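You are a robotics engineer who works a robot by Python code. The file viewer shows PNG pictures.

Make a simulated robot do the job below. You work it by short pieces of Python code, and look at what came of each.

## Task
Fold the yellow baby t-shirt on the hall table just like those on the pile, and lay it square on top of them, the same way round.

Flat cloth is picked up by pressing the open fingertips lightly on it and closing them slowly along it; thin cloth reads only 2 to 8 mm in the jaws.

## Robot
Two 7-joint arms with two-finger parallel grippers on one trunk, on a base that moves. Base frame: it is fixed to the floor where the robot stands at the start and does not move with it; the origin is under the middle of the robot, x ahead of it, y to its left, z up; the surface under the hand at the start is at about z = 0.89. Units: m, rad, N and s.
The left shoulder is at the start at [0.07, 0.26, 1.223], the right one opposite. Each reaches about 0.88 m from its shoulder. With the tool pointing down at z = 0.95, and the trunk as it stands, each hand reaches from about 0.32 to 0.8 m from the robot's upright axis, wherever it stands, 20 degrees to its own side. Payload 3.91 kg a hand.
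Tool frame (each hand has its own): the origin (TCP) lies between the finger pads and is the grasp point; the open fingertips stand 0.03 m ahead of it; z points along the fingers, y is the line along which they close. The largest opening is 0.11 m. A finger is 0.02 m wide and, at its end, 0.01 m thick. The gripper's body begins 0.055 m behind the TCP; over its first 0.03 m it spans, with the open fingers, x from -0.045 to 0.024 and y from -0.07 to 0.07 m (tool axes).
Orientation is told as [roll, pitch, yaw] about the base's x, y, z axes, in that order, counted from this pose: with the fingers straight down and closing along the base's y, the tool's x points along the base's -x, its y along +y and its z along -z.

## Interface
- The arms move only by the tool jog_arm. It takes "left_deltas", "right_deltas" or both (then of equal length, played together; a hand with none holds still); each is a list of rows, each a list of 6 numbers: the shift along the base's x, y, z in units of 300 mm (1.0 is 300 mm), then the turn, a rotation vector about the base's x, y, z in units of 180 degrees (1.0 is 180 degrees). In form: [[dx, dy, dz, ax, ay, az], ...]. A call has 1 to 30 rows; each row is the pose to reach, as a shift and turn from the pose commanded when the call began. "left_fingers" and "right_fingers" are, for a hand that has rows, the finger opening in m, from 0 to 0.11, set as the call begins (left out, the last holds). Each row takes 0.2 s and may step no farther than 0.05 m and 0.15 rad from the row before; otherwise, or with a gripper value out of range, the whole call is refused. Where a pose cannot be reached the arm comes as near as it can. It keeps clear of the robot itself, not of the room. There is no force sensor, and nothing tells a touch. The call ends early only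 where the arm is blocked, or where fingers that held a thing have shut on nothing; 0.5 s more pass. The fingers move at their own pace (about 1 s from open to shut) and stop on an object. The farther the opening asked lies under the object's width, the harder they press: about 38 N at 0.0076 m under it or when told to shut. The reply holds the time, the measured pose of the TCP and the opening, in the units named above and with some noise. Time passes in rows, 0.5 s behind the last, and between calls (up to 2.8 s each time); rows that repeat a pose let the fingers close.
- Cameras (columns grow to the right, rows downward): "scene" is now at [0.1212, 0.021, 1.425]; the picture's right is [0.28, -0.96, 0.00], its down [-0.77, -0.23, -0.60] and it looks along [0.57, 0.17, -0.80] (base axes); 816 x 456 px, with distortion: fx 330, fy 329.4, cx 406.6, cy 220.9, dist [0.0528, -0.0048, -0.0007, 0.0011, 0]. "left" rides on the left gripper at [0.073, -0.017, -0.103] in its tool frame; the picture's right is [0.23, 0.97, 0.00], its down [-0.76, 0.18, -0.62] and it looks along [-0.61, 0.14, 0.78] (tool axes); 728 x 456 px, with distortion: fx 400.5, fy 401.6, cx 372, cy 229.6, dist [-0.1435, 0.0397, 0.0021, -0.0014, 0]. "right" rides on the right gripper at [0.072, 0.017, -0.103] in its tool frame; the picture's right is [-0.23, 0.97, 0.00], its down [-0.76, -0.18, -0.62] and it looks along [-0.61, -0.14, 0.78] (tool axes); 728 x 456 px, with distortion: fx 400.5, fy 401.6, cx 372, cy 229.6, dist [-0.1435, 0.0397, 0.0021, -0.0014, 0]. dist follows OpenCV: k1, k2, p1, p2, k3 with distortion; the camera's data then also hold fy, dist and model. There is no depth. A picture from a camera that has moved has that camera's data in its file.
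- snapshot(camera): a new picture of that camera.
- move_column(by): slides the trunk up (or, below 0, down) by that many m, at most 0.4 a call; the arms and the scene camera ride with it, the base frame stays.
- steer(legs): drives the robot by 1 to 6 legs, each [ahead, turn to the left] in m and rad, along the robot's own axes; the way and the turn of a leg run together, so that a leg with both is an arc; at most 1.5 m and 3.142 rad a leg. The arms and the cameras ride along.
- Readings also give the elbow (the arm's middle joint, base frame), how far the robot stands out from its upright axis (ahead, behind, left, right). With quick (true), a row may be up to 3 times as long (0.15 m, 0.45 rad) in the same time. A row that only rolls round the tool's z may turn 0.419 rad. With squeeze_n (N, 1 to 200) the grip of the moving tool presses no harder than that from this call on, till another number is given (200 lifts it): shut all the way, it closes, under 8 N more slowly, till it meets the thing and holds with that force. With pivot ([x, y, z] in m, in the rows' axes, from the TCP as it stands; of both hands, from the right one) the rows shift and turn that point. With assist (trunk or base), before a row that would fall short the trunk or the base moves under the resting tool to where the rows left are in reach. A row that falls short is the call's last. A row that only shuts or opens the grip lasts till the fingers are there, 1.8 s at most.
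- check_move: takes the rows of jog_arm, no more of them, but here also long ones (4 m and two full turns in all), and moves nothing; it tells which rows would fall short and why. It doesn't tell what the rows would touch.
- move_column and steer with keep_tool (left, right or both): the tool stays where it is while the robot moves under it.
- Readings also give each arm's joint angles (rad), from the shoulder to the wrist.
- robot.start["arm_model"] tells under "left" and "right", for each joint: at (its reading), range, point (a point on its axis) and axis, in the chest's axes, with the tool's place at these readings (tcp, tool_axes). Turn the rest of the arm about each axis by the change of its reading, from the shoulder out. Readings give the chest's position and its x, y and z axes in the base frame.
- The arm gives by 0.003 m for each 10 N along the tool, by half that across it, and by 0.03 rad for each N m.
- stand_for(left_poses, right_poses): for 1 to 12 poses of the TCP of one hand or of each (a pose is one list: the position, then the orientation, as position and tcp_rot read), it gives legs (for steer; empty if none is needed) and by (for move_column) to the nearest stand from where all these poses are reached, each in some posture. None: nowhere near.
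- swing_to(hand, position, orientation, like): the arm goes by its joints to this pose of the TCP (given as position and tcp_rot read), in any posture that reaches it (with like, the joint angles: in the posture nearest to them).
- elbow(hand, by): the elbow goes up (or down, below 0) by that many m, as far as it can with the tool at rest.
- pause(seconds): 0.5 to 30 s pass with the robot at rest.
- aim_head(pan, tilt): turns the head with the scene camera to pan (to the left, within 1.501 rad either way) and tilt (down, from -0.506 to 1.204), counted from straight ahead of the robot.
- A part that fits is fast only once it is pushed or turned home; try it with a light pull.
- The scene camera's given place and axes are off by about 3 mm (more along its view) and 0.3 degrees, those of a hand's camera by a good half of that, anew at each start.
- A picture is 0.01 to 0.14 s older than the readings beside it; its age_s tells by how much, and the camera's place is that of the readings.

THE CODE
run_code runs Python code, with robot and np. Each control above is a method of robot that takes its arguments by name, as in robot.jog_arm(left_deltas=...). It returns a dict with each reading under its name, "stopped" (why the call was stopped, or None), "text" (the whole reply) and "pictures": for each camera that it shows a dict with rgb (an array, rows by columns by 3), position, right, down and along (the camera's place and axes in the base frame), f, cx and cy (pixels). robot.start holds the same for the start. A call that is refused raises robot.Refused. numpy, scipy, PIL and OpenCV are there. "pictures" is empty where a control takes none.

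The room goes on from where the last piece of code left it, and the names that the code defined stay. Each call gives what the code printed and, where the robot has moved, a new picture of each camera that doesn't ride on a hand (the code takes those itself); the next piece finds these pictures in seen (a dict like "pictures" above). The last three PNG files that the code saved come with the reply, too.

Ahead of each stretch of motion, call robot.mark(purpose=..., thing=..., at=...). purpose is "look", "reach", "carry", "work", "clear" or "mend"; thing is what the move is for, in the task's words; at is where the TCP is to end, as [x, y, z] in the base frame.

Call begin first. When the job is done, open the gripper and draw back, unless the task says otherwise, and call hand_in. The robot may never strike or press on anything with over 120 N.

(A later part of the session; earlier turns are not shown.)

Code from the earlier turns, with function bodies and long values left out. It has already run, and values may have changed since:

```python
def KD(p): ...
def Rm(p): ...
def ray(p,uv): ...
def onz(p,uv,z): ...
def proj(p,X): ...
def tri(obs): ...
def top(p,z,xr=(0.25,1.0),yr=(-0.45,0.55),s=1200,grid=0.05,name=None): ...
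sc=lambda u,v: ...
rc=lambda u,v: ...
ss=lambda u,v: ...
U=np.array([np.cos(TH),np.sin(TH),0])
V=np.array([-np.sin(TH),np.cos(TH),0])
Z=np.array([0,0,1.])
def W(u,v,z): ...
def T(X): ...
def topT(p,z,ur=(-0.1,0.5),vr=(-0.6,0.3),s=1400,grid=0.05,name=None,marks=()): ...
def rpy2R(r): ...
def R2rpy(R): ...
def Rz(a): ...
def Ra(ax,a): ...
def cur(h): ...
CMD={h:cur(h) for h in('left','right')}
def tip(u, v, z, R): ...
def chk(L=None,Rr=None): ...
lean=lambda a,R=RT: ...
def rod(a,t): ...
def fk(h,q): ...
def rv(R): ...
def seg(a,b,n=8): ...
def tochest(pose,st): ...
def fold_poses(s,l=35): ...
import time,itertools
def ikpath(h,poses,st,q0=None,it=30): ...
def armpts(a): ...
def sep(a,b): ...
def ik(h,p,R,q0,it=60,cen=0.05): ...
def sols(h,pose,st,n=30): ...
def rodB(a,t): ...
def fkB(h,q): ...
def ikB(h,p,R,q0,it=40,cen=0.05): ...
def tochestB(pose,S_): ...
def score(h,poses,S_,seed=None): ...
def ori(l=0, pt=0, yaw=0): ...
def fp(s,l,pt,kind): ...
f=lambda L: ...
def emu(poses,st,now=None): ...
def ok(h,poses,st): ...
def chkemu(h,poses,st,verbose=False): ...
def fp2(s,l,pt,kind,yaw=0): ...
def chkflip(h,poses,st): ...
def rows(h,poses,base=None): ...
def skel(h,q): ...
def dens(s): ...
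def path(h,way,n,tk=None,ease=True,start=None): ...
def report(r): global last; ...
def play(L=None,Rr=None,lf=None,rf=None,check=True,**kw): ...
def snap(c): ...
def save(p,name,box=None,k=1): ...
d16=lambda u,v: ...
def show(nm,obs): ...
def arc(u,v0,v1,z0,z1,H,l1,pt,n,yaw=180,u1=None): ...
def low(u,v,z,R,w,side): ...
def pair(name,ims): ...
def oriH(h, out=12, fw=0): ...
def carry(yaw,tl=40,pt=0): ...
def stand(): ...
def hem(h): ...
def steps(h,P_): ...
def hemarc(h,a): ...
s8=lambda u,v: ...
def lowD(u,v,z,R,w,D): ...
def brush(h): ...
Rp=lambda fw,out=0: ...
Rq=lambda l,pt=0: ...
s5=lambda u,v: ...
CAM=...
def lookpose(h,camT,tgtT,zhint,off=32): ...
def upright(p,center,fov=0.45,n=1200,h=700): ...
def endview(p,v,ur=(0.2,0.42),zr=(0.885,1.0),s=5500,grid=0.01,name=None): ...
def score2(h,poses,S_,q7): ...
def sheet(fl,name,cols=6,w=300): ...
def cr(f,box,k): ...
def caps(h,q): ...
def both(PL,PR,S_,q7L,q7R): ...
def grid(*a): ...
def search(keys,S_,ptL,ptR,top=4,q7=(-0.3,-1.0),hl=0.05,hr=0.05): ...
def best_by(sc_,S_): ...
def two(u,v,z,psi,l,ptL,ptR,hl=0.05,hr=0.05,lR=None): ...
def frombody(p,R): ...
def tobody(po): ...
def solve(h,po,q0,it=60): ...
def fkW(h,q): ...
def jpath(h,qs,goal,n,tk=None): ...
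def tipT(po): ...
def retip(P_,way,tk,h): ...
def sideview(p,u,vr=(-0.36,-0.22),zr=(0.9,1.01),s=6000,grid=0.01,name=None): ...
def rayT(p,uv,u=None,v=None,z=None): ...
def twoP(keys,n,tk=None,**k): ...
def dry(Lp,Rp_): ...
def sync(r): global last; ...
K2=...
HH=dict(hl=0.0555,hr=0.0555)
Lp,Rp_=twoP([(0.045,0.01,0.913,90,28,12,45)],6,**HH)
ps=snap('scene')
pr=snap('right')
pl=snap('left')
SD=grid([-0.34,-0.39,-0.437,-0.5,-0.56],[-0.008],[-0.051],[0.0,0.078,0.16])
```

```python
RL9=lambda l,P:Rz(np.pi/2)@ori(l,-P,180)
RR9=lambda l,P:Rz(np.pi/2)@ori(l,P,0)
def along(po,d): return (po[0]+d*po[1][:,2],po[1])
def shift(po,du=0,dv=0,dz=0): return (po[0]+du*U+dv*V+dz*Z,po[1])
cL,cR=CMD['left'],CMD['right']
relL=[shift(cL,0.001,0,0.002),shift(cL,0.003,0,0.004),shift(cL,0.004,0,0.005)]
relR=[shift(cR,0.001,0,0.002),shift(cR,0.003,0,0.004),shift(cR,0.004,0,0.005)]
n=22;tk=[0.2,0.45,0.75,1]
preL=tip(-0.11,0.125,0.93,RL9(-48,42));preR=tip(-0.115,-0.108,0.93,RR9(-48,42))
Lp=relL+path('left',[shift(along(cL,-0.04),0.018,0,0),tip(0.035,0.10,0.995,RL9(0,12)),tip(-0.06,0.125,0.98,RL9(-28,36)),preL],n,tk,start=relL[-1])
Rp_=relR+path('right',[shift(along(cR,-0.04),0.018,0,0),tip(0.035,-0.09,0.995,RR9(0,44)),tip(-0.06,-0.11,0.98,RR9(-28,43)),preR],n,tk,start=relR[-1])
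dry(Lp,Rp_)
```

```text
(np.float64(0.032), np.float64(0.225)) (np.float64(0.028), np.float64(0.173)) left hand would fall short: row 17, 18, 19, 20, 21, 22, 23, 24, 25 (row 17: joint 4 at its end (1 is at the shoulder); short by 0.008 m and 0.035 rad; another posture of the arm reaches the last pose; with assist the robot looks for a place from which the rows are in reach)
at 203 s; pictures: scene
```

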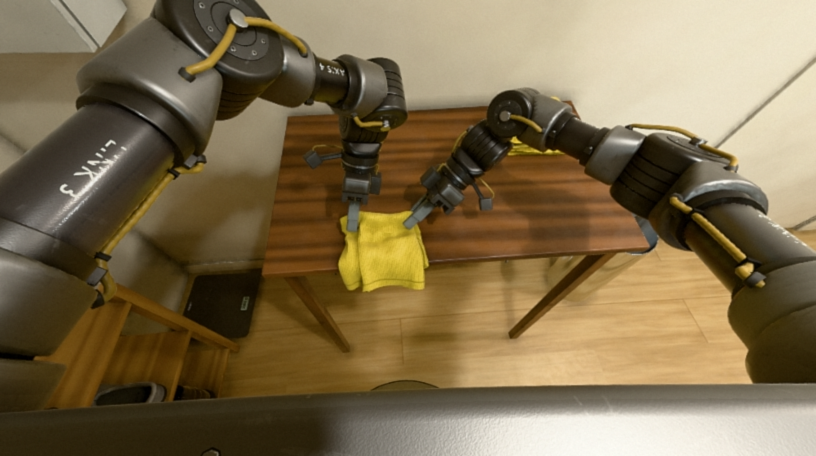

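```python
def wd(h,po):
    w=po[0]-0.19*po[1][:,2];p,_=tobody((w,po[1]));return np.linalg.norm(p-np.array([0.0698,0.26 if h=='left' else -0.26,0]))
print([round(wd('left',p),3) for p in Lp[10:]])
n=27;tk=[0.14,0.42,0.72,1]
preL=tip(-0.105,0.125,0.92,RL9(-48,46));preR=tip(-0.112,-0.106,0.92,RR9(-48,44))
Lp=relL+path('left',[shift(along(cL,-0.035),0.018,0,0),tip(0.06,0.115,0.965,RL9(2,16)),tip(-0.025,0.145,0.945,RL9(-22,42)),preL],n,tk,start=relL[-1],ease=0.7)
Rp_=relR+path('right',[shift(along(cR,-0.035),0.018,0,0),tip(0.06,-0.10,0.965,RR9(2,44)),tip(-0.03,-0.125,0.95,RR9(-22,44)),preR],n,tk,start=relR[-1],ease=0.7)
print([round(wd('left',p),3) for p in Lp[10:]])
dry(Lp,Rp_)
for h,P_ in(('left',Lp),('right',Rp_)): print([tuple(T(p+R@CAM[h][0]).round(3)) for p,R in P_[12::4]])
```

```text
[np.float64(0.561), np.float64(0.496), np.float64(0.428), np.float64(0.377), np.float64(0.332), np.float64(0.297), np.float64(0.275), np.float64(0.263), np.float64(0.259), np.float64(0.262), np.float64(0.267), np.float64(0.273), np.float64(0.279), np.float64(0.284), np.float64(0.289)]
[np.float64(0.573), np.float64(0.544), np.float64(0.508), np.float64(0.473), np.float64(0.444), np.float64(0.418), np.float64(0.396), np.float64(0.377), np.float64(0.362), np.float64(0.349), np.float64(0.338), np.float64(0.328), np.float64(0.32), np.float64(0.315), np.float64(0.312), np.float64(0.31), np.float64(0.309), np.float64(0.309), np.float64(0.31), np.float64(0.311)]
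(np.float64(0.02), np.float64(0.15)) (np.float64(0.021), np.float64(0.103)) every row is in reach
[(np.float64(0.084), np.float64(0.178), np.float64(1.088)), (np.float64(0.011), np.float64(0.252), np.float64(1.045)), (np.float64(-0.061), np.float64(0.289), np.float64(0.984)), (np.float64(-0.111), np.float64(0.287), np.float64(0.956)), (np.float64(-0.14), np.float64(0.275), np.float64(0.938))]
[(np.float64(0.061), np.float64(-0.234), np.float64(1.006)), (np.float64(0.015), np.float64(-0.258), np.float64(1.006)), (np.float64(-0.064), np.float64(-0.269), np.float64(0.985)), (np.float64(-0.115), np.float64(-0.259), np.float64(0.962)), (np.float64(-0.15), np.float64(-0.252), np.float64(0.942))]
at 203 s; pictures: scene
```

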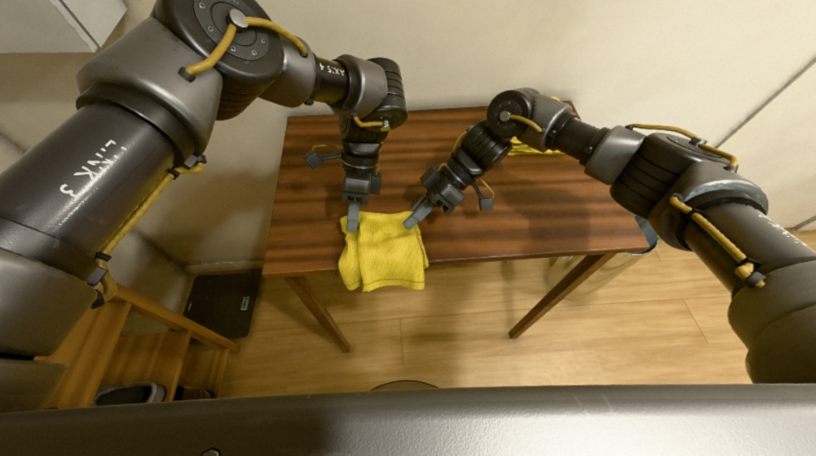

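```python
Lp=relL+path('left',[shift(along(cL,-0.035),0.018,0,0),tip(0.06,0.115,0.965,RL9(2,16)),tip(-0.025,0.145,0.945,RL9(-22,42)),preL],n,[0.14,0.43,0.74,1],start=relL[-1],ease=0.6)
Rp_=relR+path('right',[shift(along(cR,-0.035),0.018,0,0),tip(0.06,-0.10,0.965,RR9(2,44)),tip(-0.03,-0.125,0.95,RR9(-22,44)),preR],n,[0.14,0.43,0.74,1],start=relR[-1],ease=0.6)
print(steps('left',Lp))
robot.mark(purpose='mend',thing='hem of the yellow baby t-shirt',at=[float(x) for x in preL[0]])
play(Lp,Rp_,lf=0.036,rf=0.036,squeeze_n=200)
ps=snap('scene');pr=snap('right');pl=snap('left')
topT(ps,0.90,ur=(-0.14,0.14),vr=(-0.15,0.17),s=3400,grid=0.02,name='t.png');save(pr,'r.png',None,1.6);save(pl,'l.png',None,1.6)
```

```text
(np.float64(0.019), np.float64(0.14))
t=209.0 stopped=None
  left tipT [-0.1042  0.124   0.9198] w 0.0360 err_mm [ 0.8 -1.  -0.1] rot_err 0.005 q [ 0.61  1.09 -1.94  2.41  0.6  -0.43 -0.53]
  right tipT [-0.1113 -0.1072  0.9193] w 0.0360 err_mm [ 0.8 -1.2 -0.5] rot_err 0.006 q [ 0.14  0.88 -1.14  2.4   0.02 -0.62 -0.48]
at 209 s; pictures: scene, t.png, r.png, l.png
```

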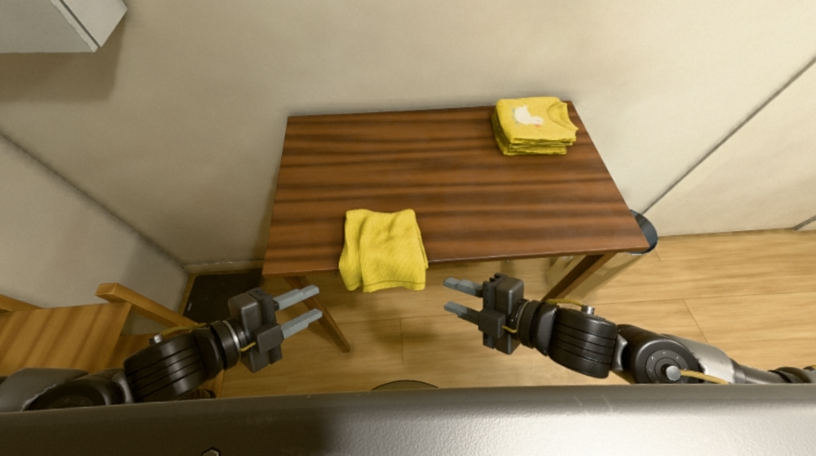

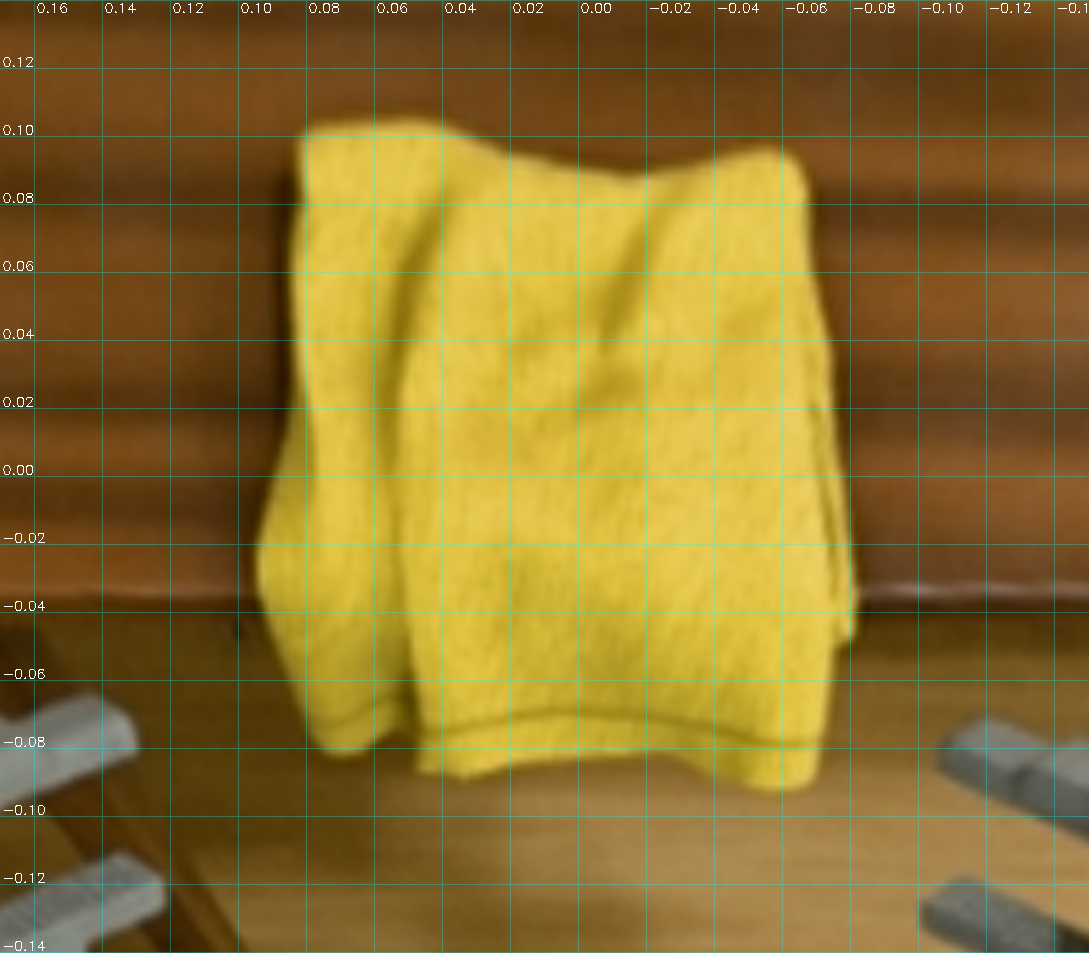

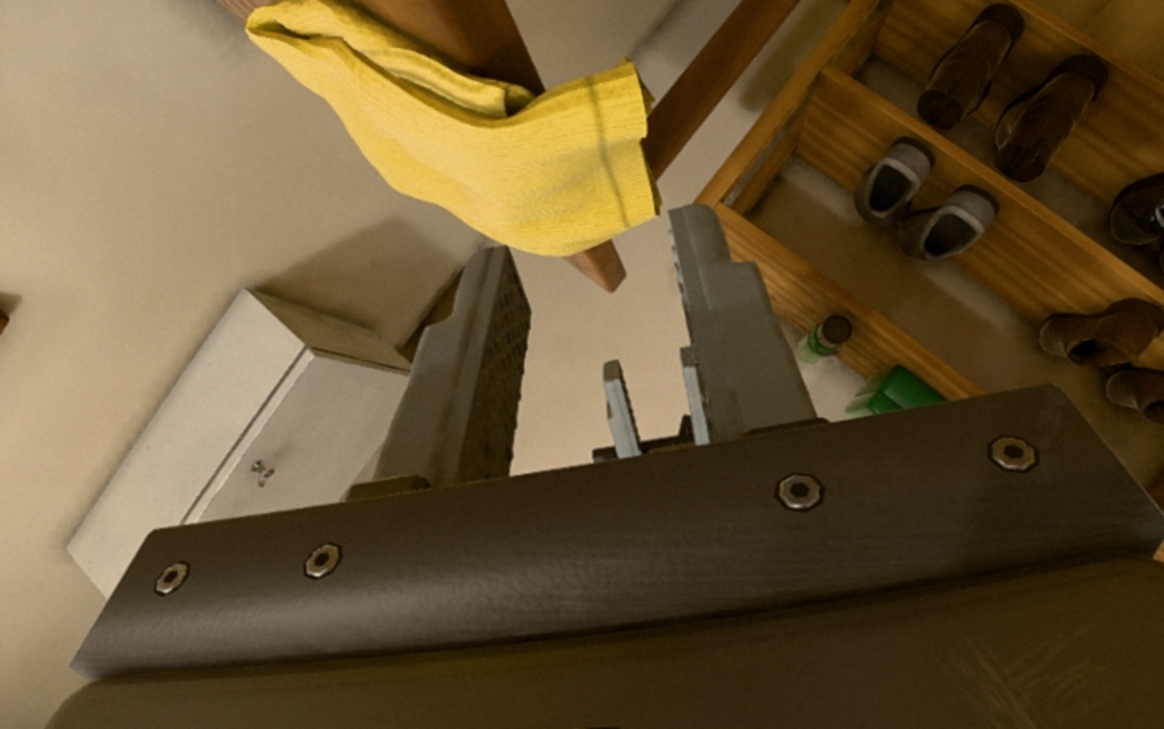

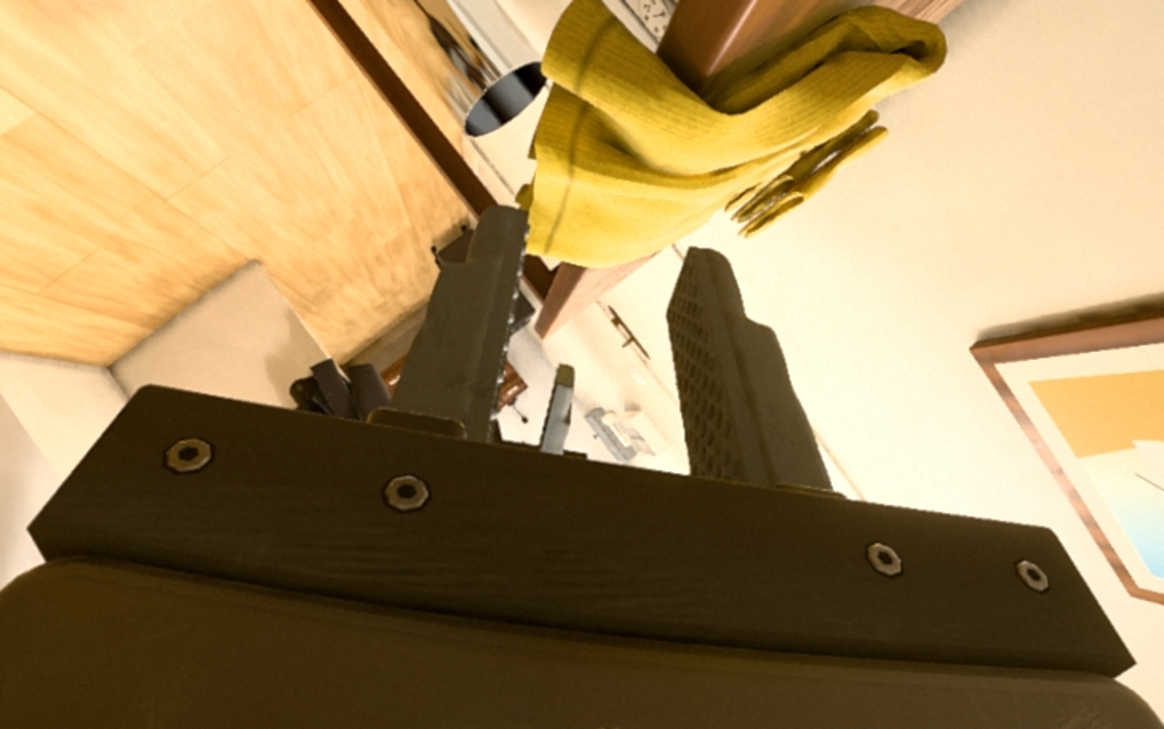

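```python
a=endview(pr,-0.065,ur=(-0.14,0.06),zr=(0.83,0.95),s=4500);b=endview(pl,0.07,ur=(-0.14,0.06),zr=(0.83,0.95),s=4500)
pair('e.png',[a,b])
a=upright(pr,(-0.05,-0.03,0.89),fov=0.42,n=950,h=700);b=upright(pl,(-0.05,0.04,0.89),fov=0.42,n=950,h=700);pair('t.png',[a,b])
save(ps,'s.png',(325,195,445,305),9)
```

```text
at 209 s; pictures: e.png, t.png, s.png
```

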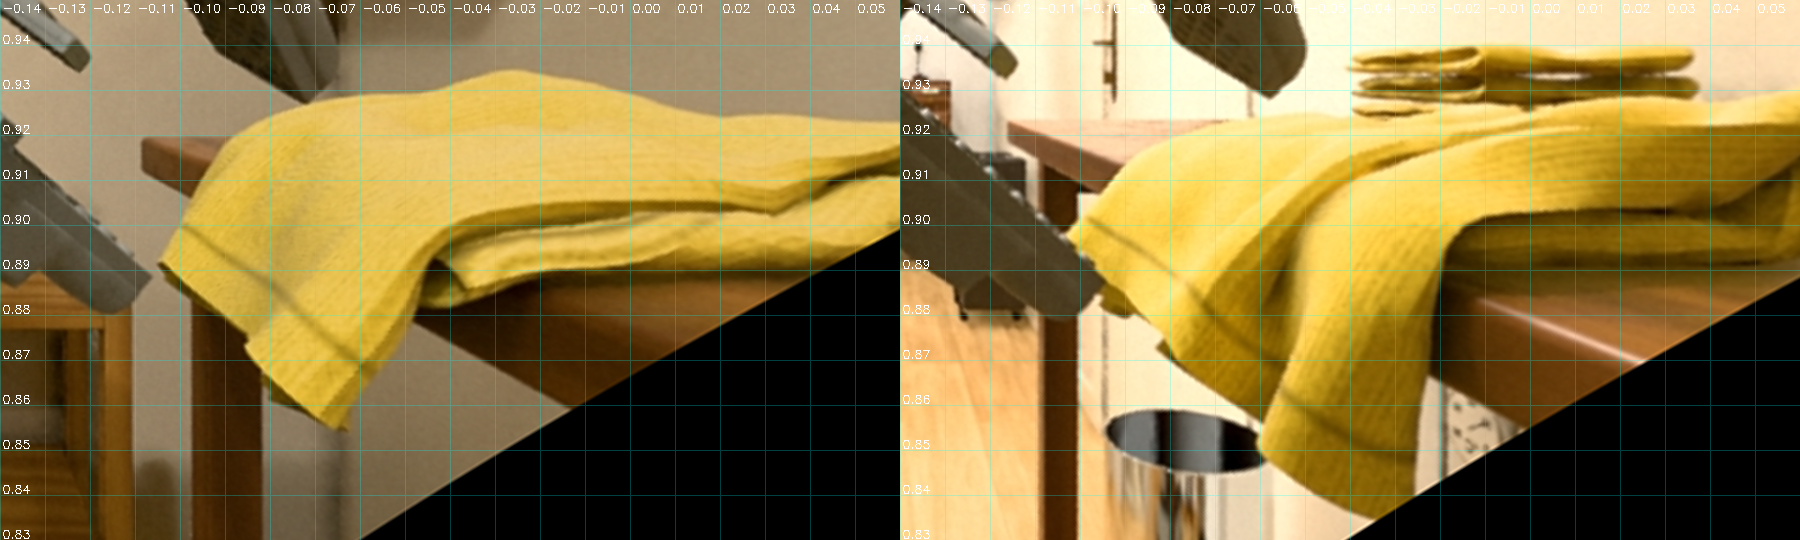

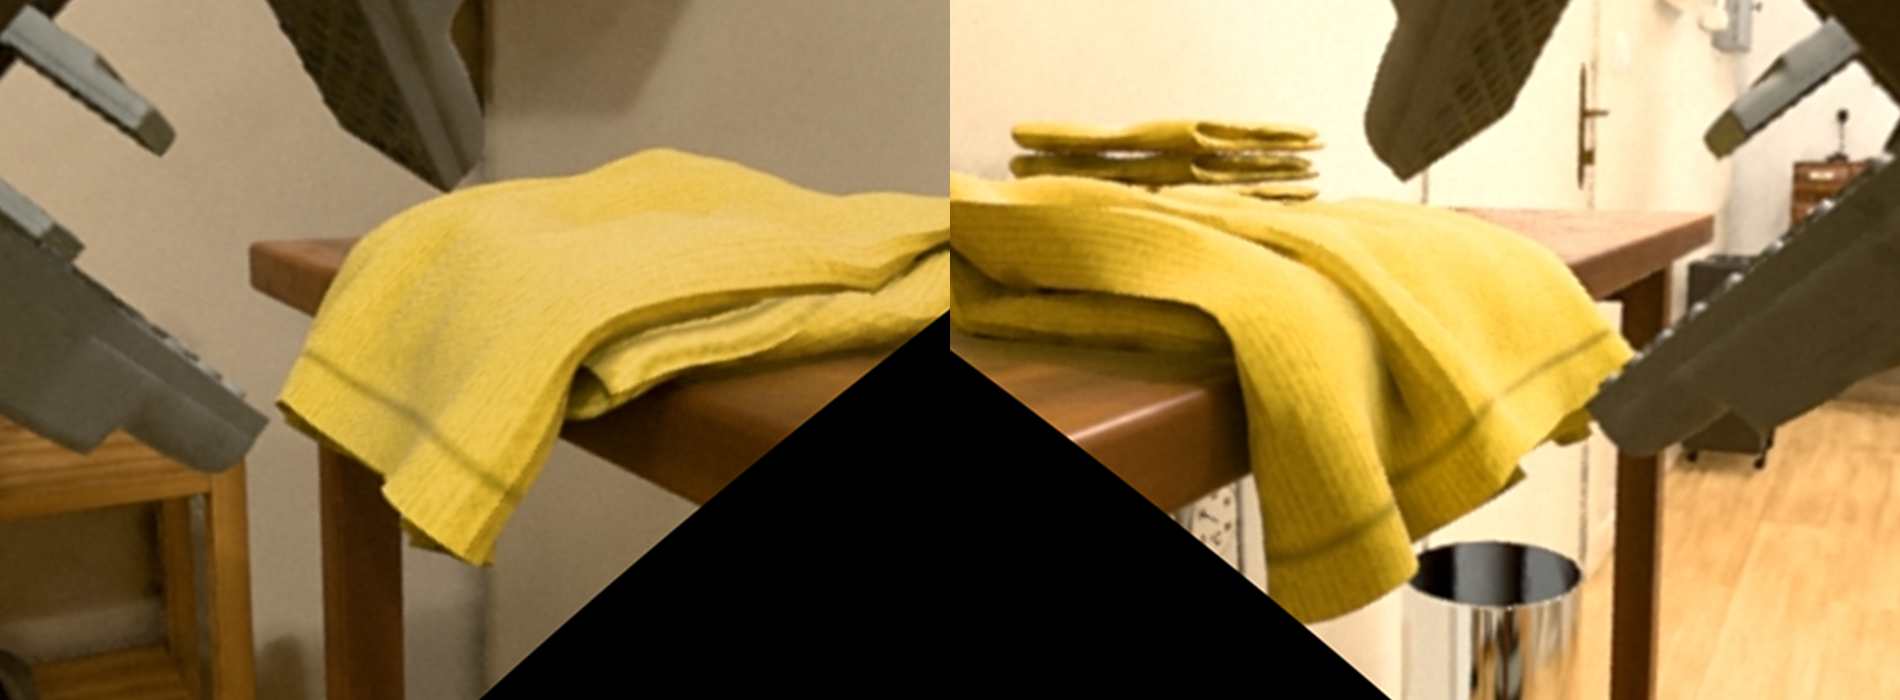

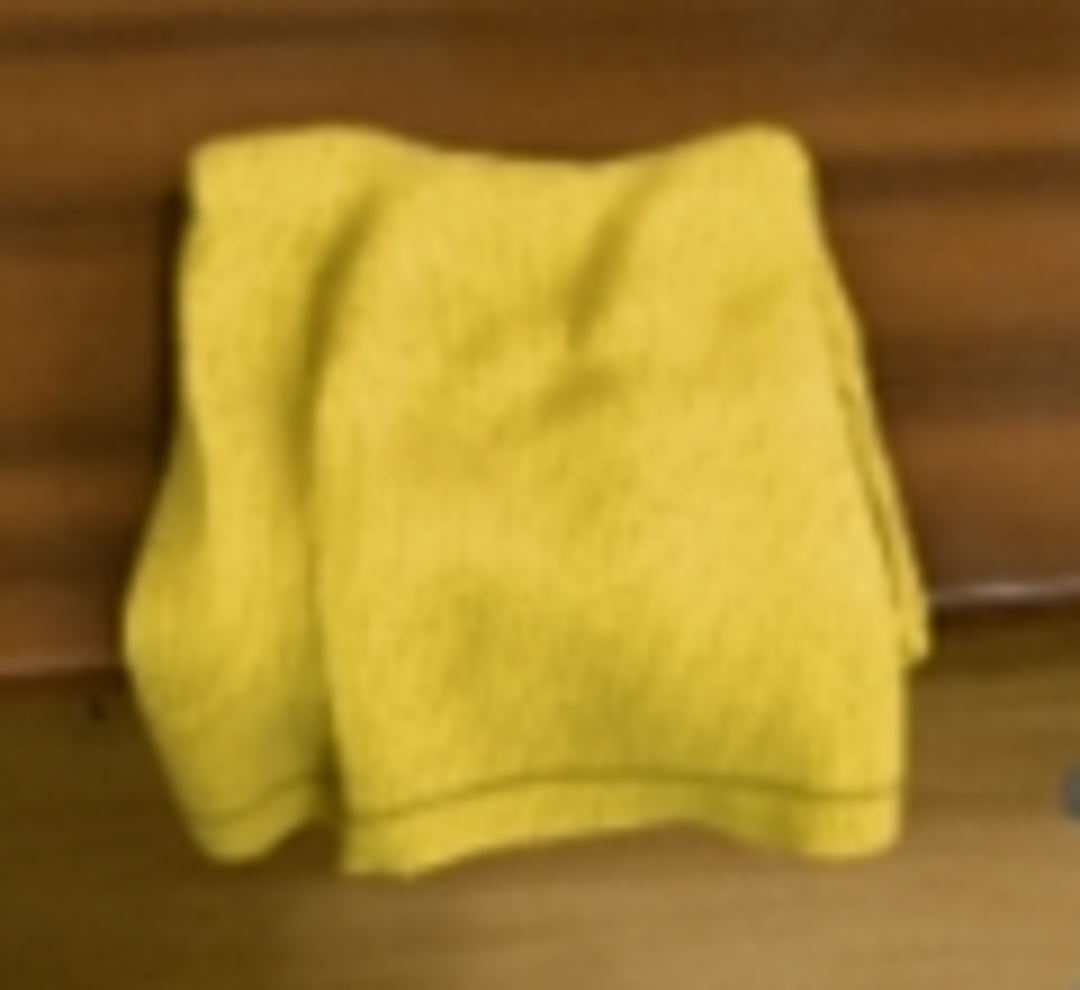

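```python
for nm,obs in dict(right=[(pr,(392.5,37.5)),(ps,(424,289.5))],left=[(pl,(339.5,44)),(ps,(351,290.5))],crest=[(pr,(411,132)),(ps,(370,292))]).items():
    X,res=tri(obs);print(nm,T(X).round(4),res)
# table edge from the side views
print(rayT(pl,(441,50),z=0.888),rayT(pl,(468,5),z=0.888),rayT(pl,(412,32),u=-0.034),rayT(pl,(425,3),u=-0.034))
SD=grid([-0.437],[-0.008],[-0.051],[0.078])
for P_,l0 in itertools.product([35,45,55],[-70,-85]):
    print(P_,l0,end='')
    search([(-0.06,0.005,0.86,90,l0),(-0.035,0.005,0.865,90,l0),(-0.07,0.005,0.90,90,l0+5),(-0.02,0.005,0.97,90,-48),(0.06,0.005,1.03,90,-20),(0.16,0.005,1.01,90,-5),(0.245,0.005,0.925,90,5)],SD,-P_,P_,1,q7=(-0.5,-0.5),hl=0.065,hr=0.06)
```

```text
right [-0.0726 -0.0733  0.8576] [array([7.5, 2.5]), array([ 0.3, -1.9])]
left [-0.0635  0.0762  0.8531] [array([-2. ,  0.5]), array([-0.2, -0.5])]
crest [-0.0758  0.0365  0.865 ] [array([-0.1, -0.1]), array([-0. ,  0.1])]
[-0.0222  0.0831  0.888 ] [-0.024   0.1239  0.888 ] [-0.034   0.0912  0.8741] [-0.034   0.115   0.8739]
35 -70  0.05 [-0.44 -0.01 -0.05  0.08] L [0.44 0.45 0.24 0.05 0.31 0.64 0.51] R [0.5  0.51 0.3  0.14 0.43 0.7  0.27] cl 0.108 wall 0.112 q7 [-1.1 -1.  -1.2 -0.3  1.2  1.2  0.9] [-1.1 -1.  -1.1 -0.1  1.3  1.1  1.1]
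35 -85  0.05 [-0.44 -0.01 -0.05  0.08] L [0.54 0.61 0.38 0.05 0.31 0.66 0.52] R [0.6  0.67 0.44 0.14 0.43 0.72 0.27] cl 0.108 wall 0.112 q7 [-1.2 -1.2 -1.3 -0.3  1.2  1.2  0.9] [-1.2 -1.2 -1.3 -0.1  1.3  1.1  1.1]
45 -70  0.12 [-0.44 -0.01 -0.05  0.08] L [0.48 0.5  0.29 0.12 0.35 0.76 0.66] R [0.53 0.56 0.35 0.2  0.46 0.76 0.4 ] cl 0.111 wall 0.113 q7 [-0.9 -0.8 -0.9 -0.1  1.   1.   0.8] [-0.9 -0.8 -0.9 -0.   1.   1.   1.1]
45 -85  0.12 [-0.44 -0.01 -0.05  0.08] L [0.63 0.64 0.41 0.12 0.36 0.74 0.67] R [0.67 0.69 0.46 0.2  0.46 0.74 0.4 ] cl 0.111 wall 0.113 q7 [-1.1 -1.  -1.1 -0.1  1.   1.   0.8] [-1.1 -1.  -1.1 -0.   1.   1.   1.1]
55 -70  0.22 [-0.44 -0.01 -0.05  0.08] L [0.55 0.57 0.37 0.22 0.42 0.84 0.63] R [0.6  0.63 0.42 0.29 0.52 0.83 0.36] cl 0.113 wall 0.114 q7 [-0.7 -0.7 -0.7 -0.1  0.8  0.9  0.8] [-0.7 -0.7 -0.7 -0.   0.9  0.9  1.2]
55 -85  0.22 [-0.44 -0.01 -0.05  0.08] L [0.67 0.69 0.46 0.22 0.42 0.83 0.63] R [0.71 0.73 0.51 0.29 0.52 0.82 0.36] cl 0.113 wall 0.114 q7 [-0.9 -0.9 -1.  -0.1  0.8  0.9  0.8] [-1.  -0.9 -0.9 -0.   0.9  0.9  1.2]
at 209 s; pictures: none, as the robot has not moved
```

```python
def lowpad(u,v,z,R,w):
    n=R[:,1]*np.sign(R[2,1]);return (W(u,v,z)+n*w/2-0.03*R[:,2],R)
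SL,SR=RL9(-80,42),RR9(-80,42);wL,wR=0.11,0.095
n=20;tk=[0.42,0.68,1]
Lp=path('left',[lowpad(-0.10,0.125,0.828,SL,wL),lowpad(-0.038,0.072,0.826,SL,wL),lowpad(-0.062,0.071,0.868,SL,wL)],n,tk,ease=0.6)
Rp_=path('right',[lowpad(-0.108,-0.108,0.843,SR,wR),lowpad(-0.052,-0.062,0.842,SR,wR),lowpad(-0.070,-0.063,0.876,SR,wR)],n,tk,ease=0.6)
if dry(Lp,Rp_):
    robot.mark(purpose='mend',thing='hem of the yellow baby t-shirt',at=[float(x) for x in Lp[-1][0]])
    play(Lp,Rp_,lf=wL,rf=wR,check=False)
    ps=snap('scene');pr=snap('right');pl=snap('left')
    a=upright(pr,(-0.06,-0.05,0.895),fov=0.45,n=950,h=800);b=upright(pl,(-0.06,0.06,0.895),fov=0.45,n=950,h=800);pair('t.png',[a,b])
    save(ps,'s.png',(310,195,460,315),8)
```

```text
(np.float64(0.03), np.float64(0.078)) (np.float64(0.027), np.float64(0.078)) every row is in reach
t=213.5 stopped=None
  left tipT [-0.0515  0.0704  0.9218] w 0.1098 err_mm [ 1.  -0.6 -0.3] rot_err 0.004 q [ 0.4   0.79 -1.83  2.16  0.98 -0.19 -1.12]
  right tipT [-0.0614 -0.0636  0.922 ] w 0.0950 err_mm [ 0.4 -0.5 -0.6] rot_err 0.005 q [-0.04  0.62 -1.07  2.14  0.33 -0.22 -1.22]
at 214 s; pictures: scene, t.png, s.png
```

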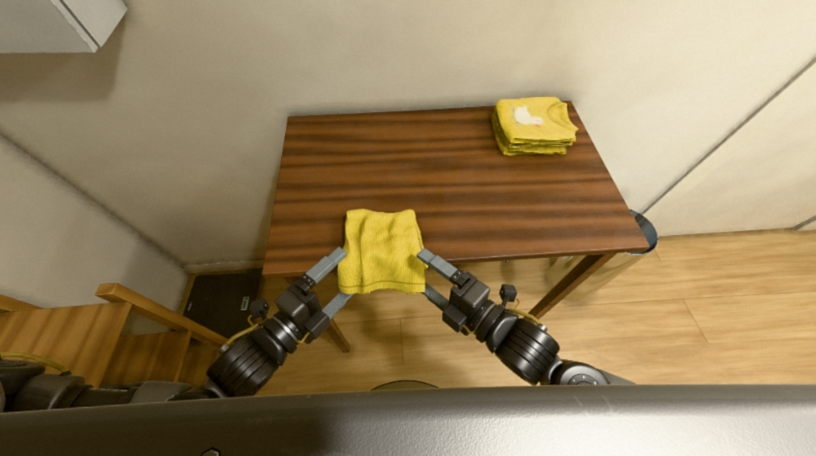

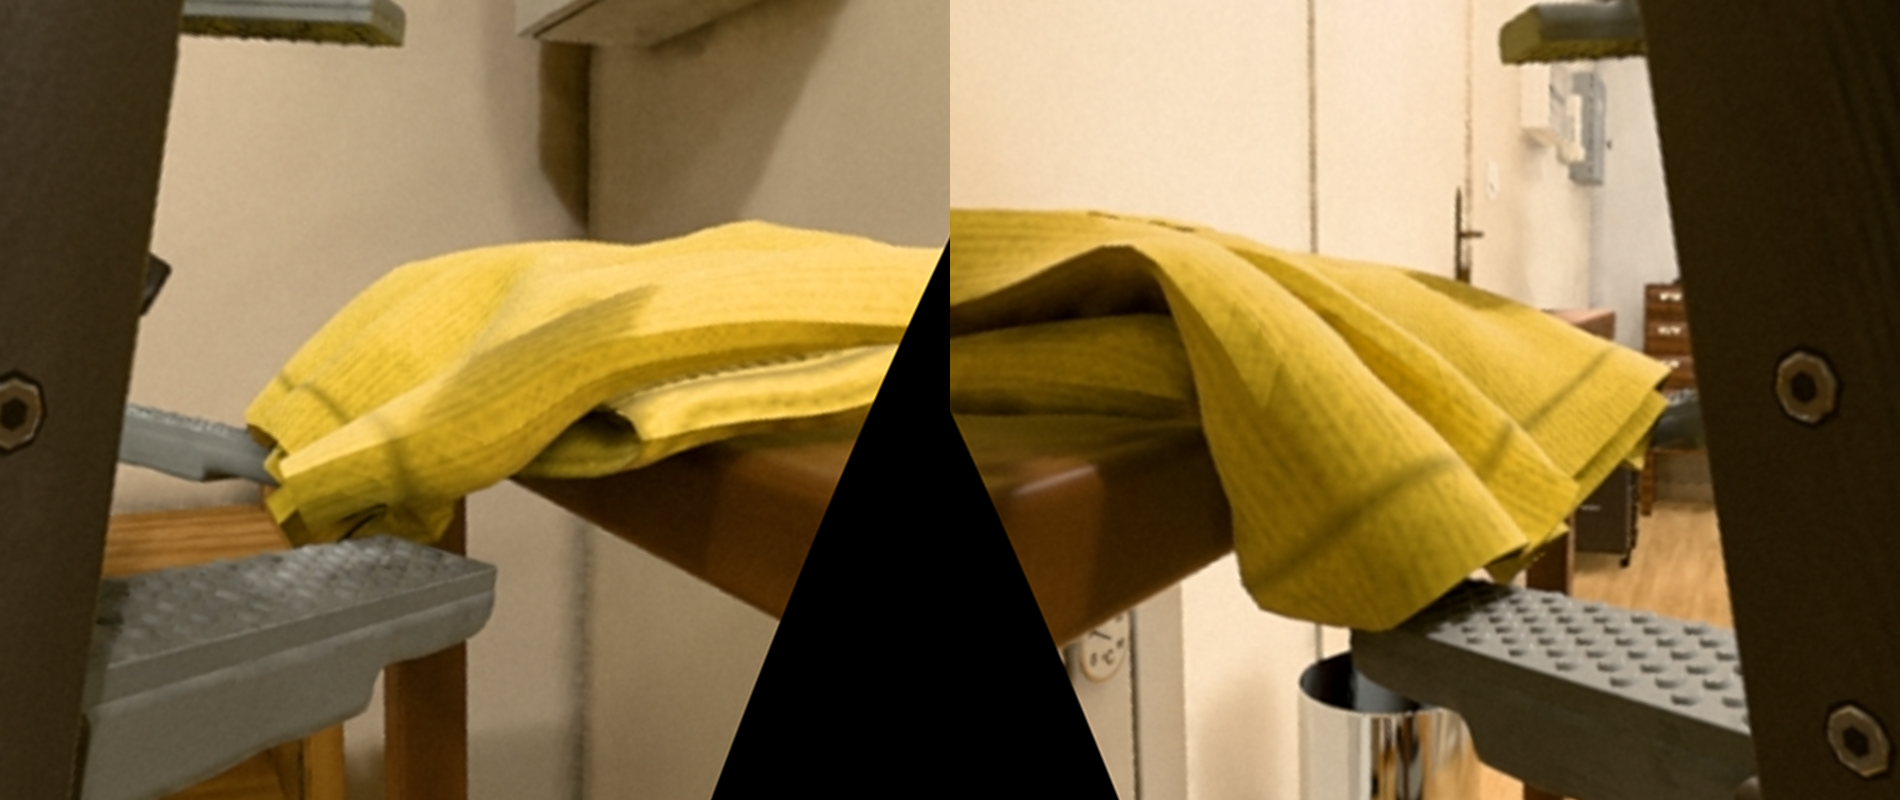

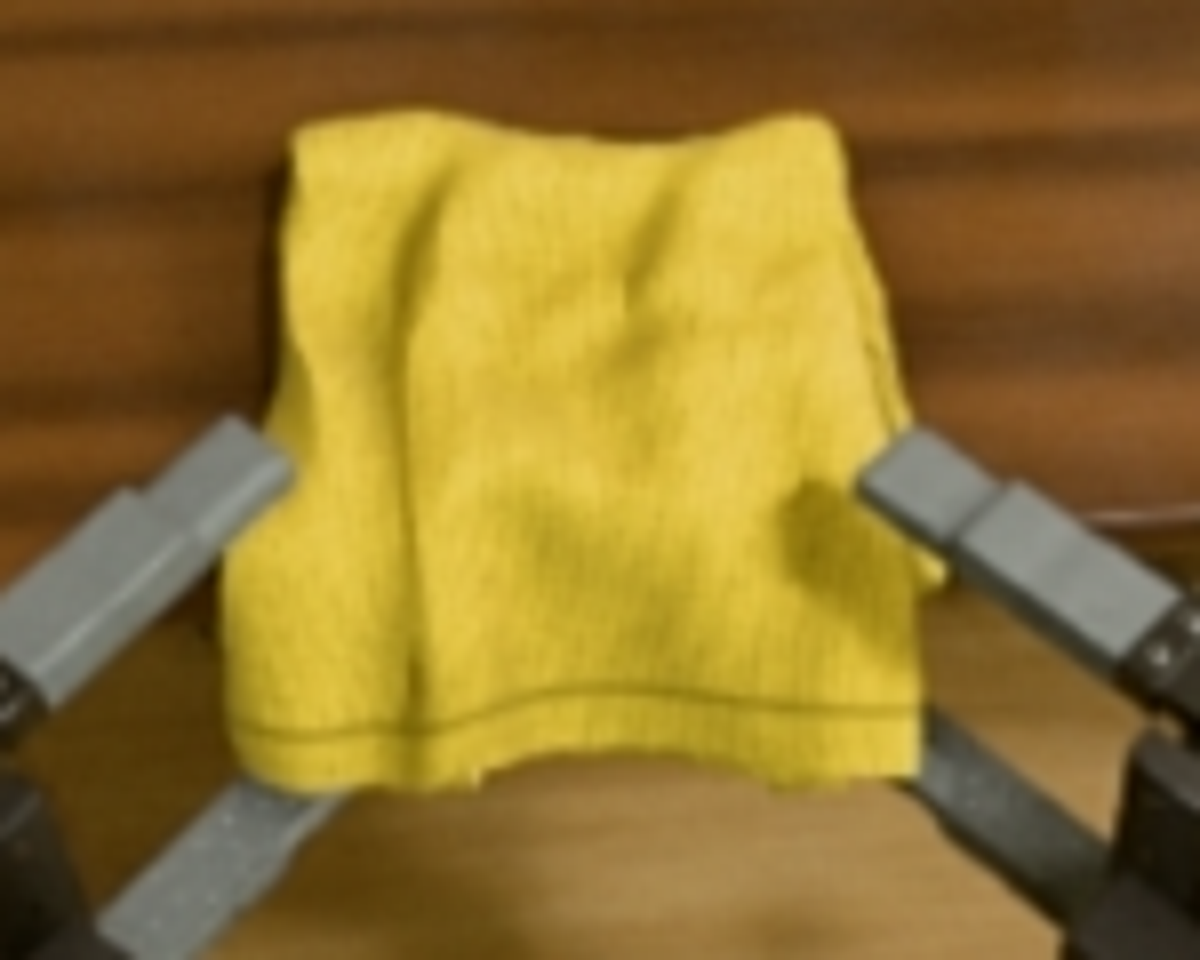

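```python
gl=tip(-0.061,0.072,0.891,SL);gr=tip(-0.073,-0.064,0.892,SR)
Lp=path('left',[gl],6,ease=0.3)+[gl]*2;Rp_=path('right',[gr],6,ease=0.3)+[gr]*2
play(Lp,Rp_,lf=0.0,rf=0.0,squeeze_n=12)
ps=snap('scene');pr=snap('right');pl=snap('left')
a=upright(pr,(-0.06,-0.05,0.895),fov=0.45,n=950,h=800);b=upright(pl,(-0.06,0.06,0.895),fov=0.45,n=950,h=800);pair('t.png',[a,b])
save(ps,'s.png',(310,195,460,315),8)
```

```text
t=215.7 stopped=None
  left tipT [-0.0606  0.0714  0.8907] w 0.0828 err_mm [ 0.4 -0.6 -0.4] rot_err 0.003 q [ 0.38  0.76 -1.85  2.06  1.01 -0.12 -1.08]
  right tipT [-0.0727 -0.0645  0.8911] w 0.0651 err_mm [ 0.3 -0.4 -0.8] rot_err 0.005 q [-0.07  0.61 -1.09  2.06  0.34 -0.11 -1.23]
at 216 s; pictures: scene, t.png, s.png
```

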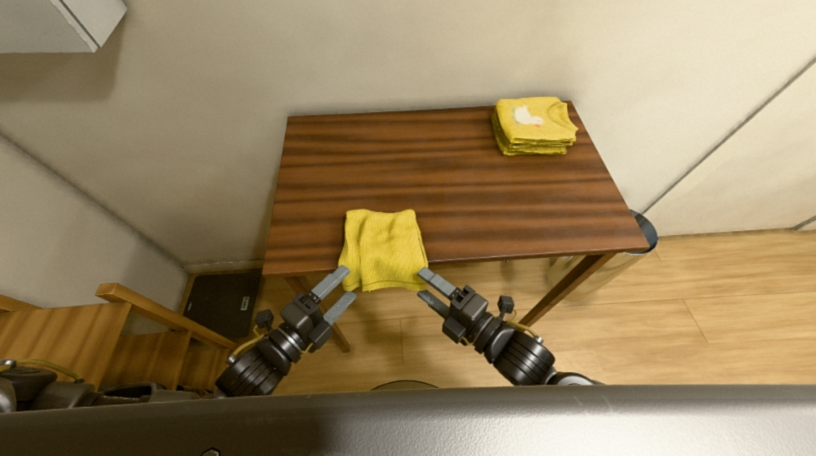

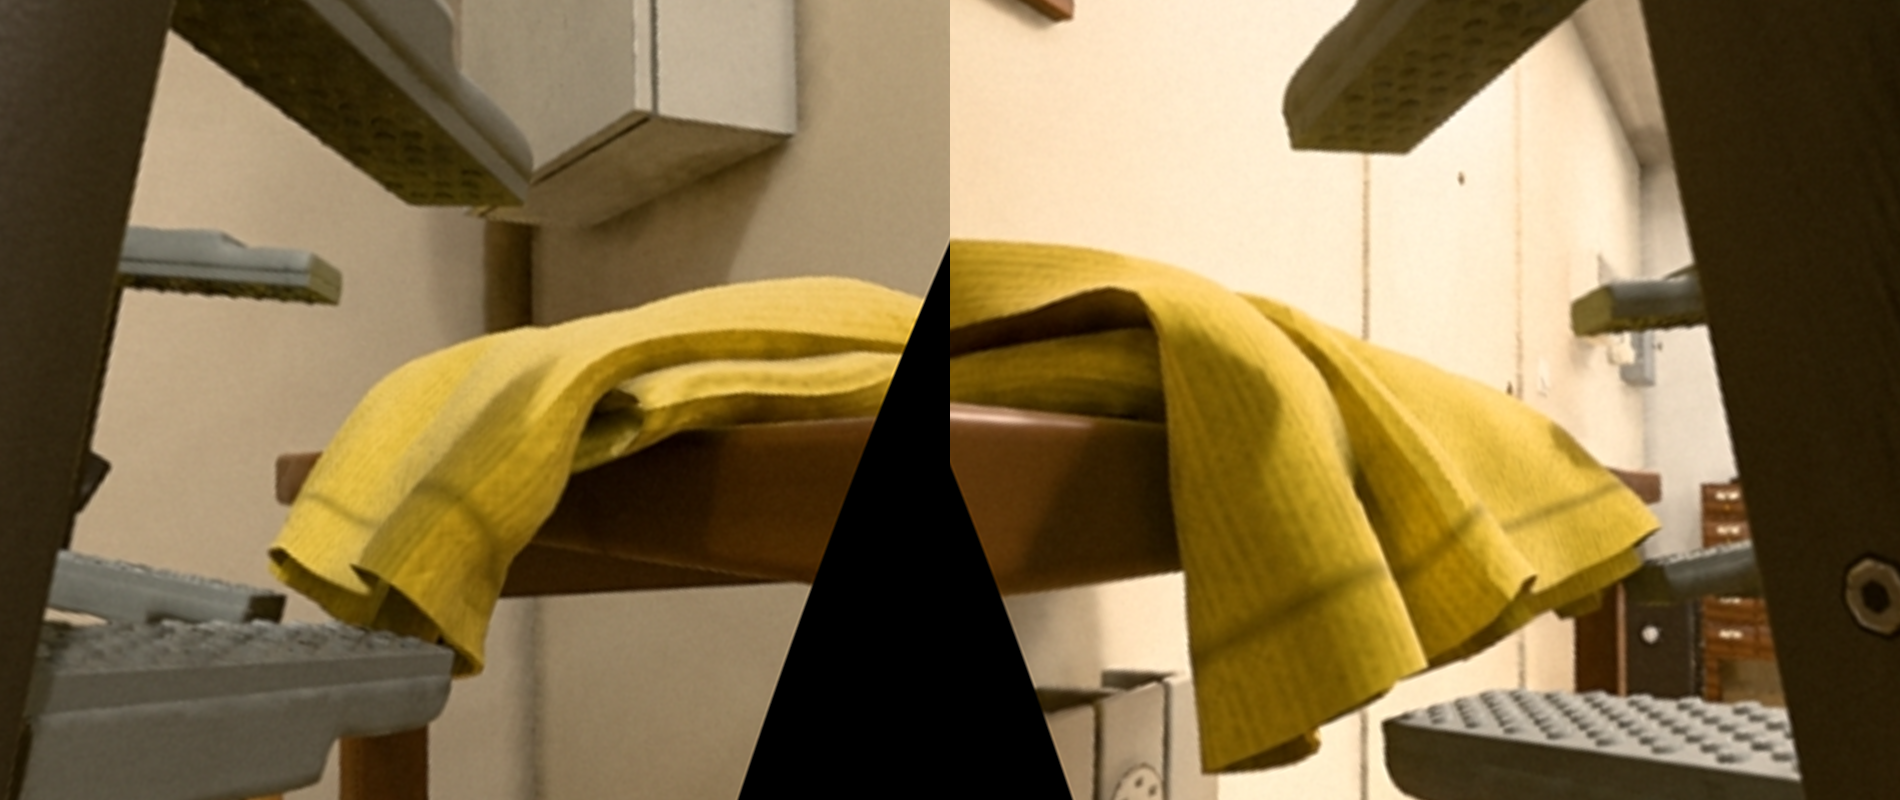

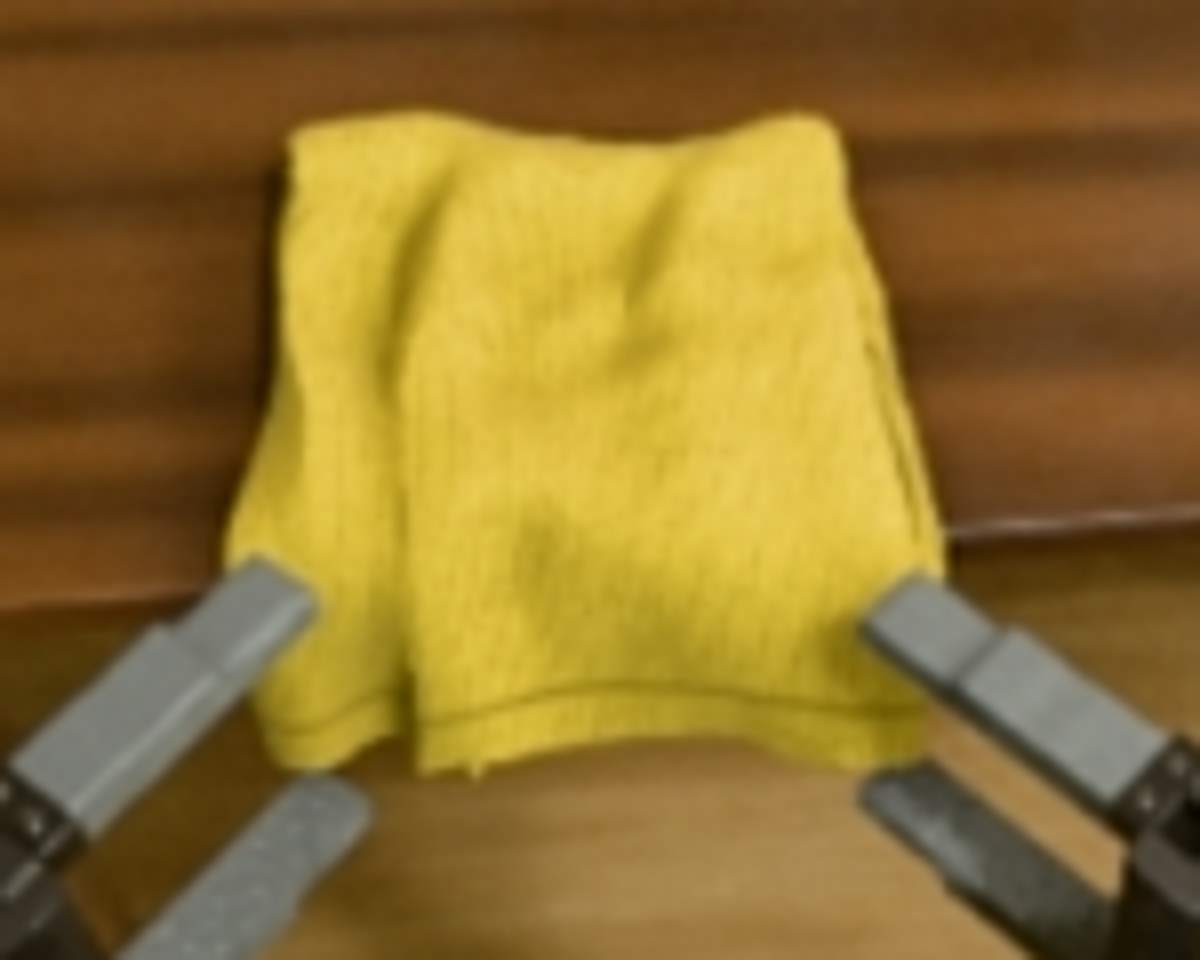

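```python
r=robot.snapshot(camera='scene');report(r);ps=r['pictures']['scene'];pr=snap('right');pl=snap('left')
a=upright(pr,(-0.06,-0.05,0.885),fov=0.45,n=950,h=800);b=upright(pl,(-0.06,0.06,0.885),fov=0.45,n=950,h=800);pair('t.png',[a,b])
a=endview(pr,-0.066,ur=(-0.13,0.02),zr=(0.82,0.94),s=6000);b=endview(pl,0.075,ur=(-0.13,0.02),zr=(0.82,0.94),s=6000);pair('e.png',[a,b])
```

```text
Traceback (most recent call last):
  File "code113", line 2, in <module>
    r=robot.snapshot(camera='scene');report(r);ps=r['pictures']['scene'];pr=snap('right');pl=snap('left')
                                     ~~~~~~^^^
  File "code18", line 19, in report
    s='t=%.1f stopped=%s'%(r['clock'],r['stopped'])
                           ~^^^^^^^^^
KeyError: 'clock'
at 219 s; pictures: none, as the robot has not moved
```

```python
print(r.keys(),r['text'][:300])
try: print(open('now.json').read()[:900])
except Exception as e: print(e)
ps=snap('scene');pr=snap('right');pl=snap('left')
a=upright(pr,(-0.06,-0.05,0.885),fov=0.45,n=950,h=800);b=upright(pl,(-0.06,0.06,0.885),fov=0.45,n=950,h=800);pair('t.png',[a,b])
a=endview(pr,-0.066,ur=(-0.13,0.02),zr=(0.82,0.94),s=6000);b=endview(pl,0.075,ur=(-0.13,0.02),zr=(0.82,0.94),s=6000);pair('e.png',[a,b])
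```

```text
dict_keys(['stopped', 'text', 'taken', 'pictures']) taken
{"scene": "pics/541_scene"}
at 221 s; pictures: t.png, e.png
```

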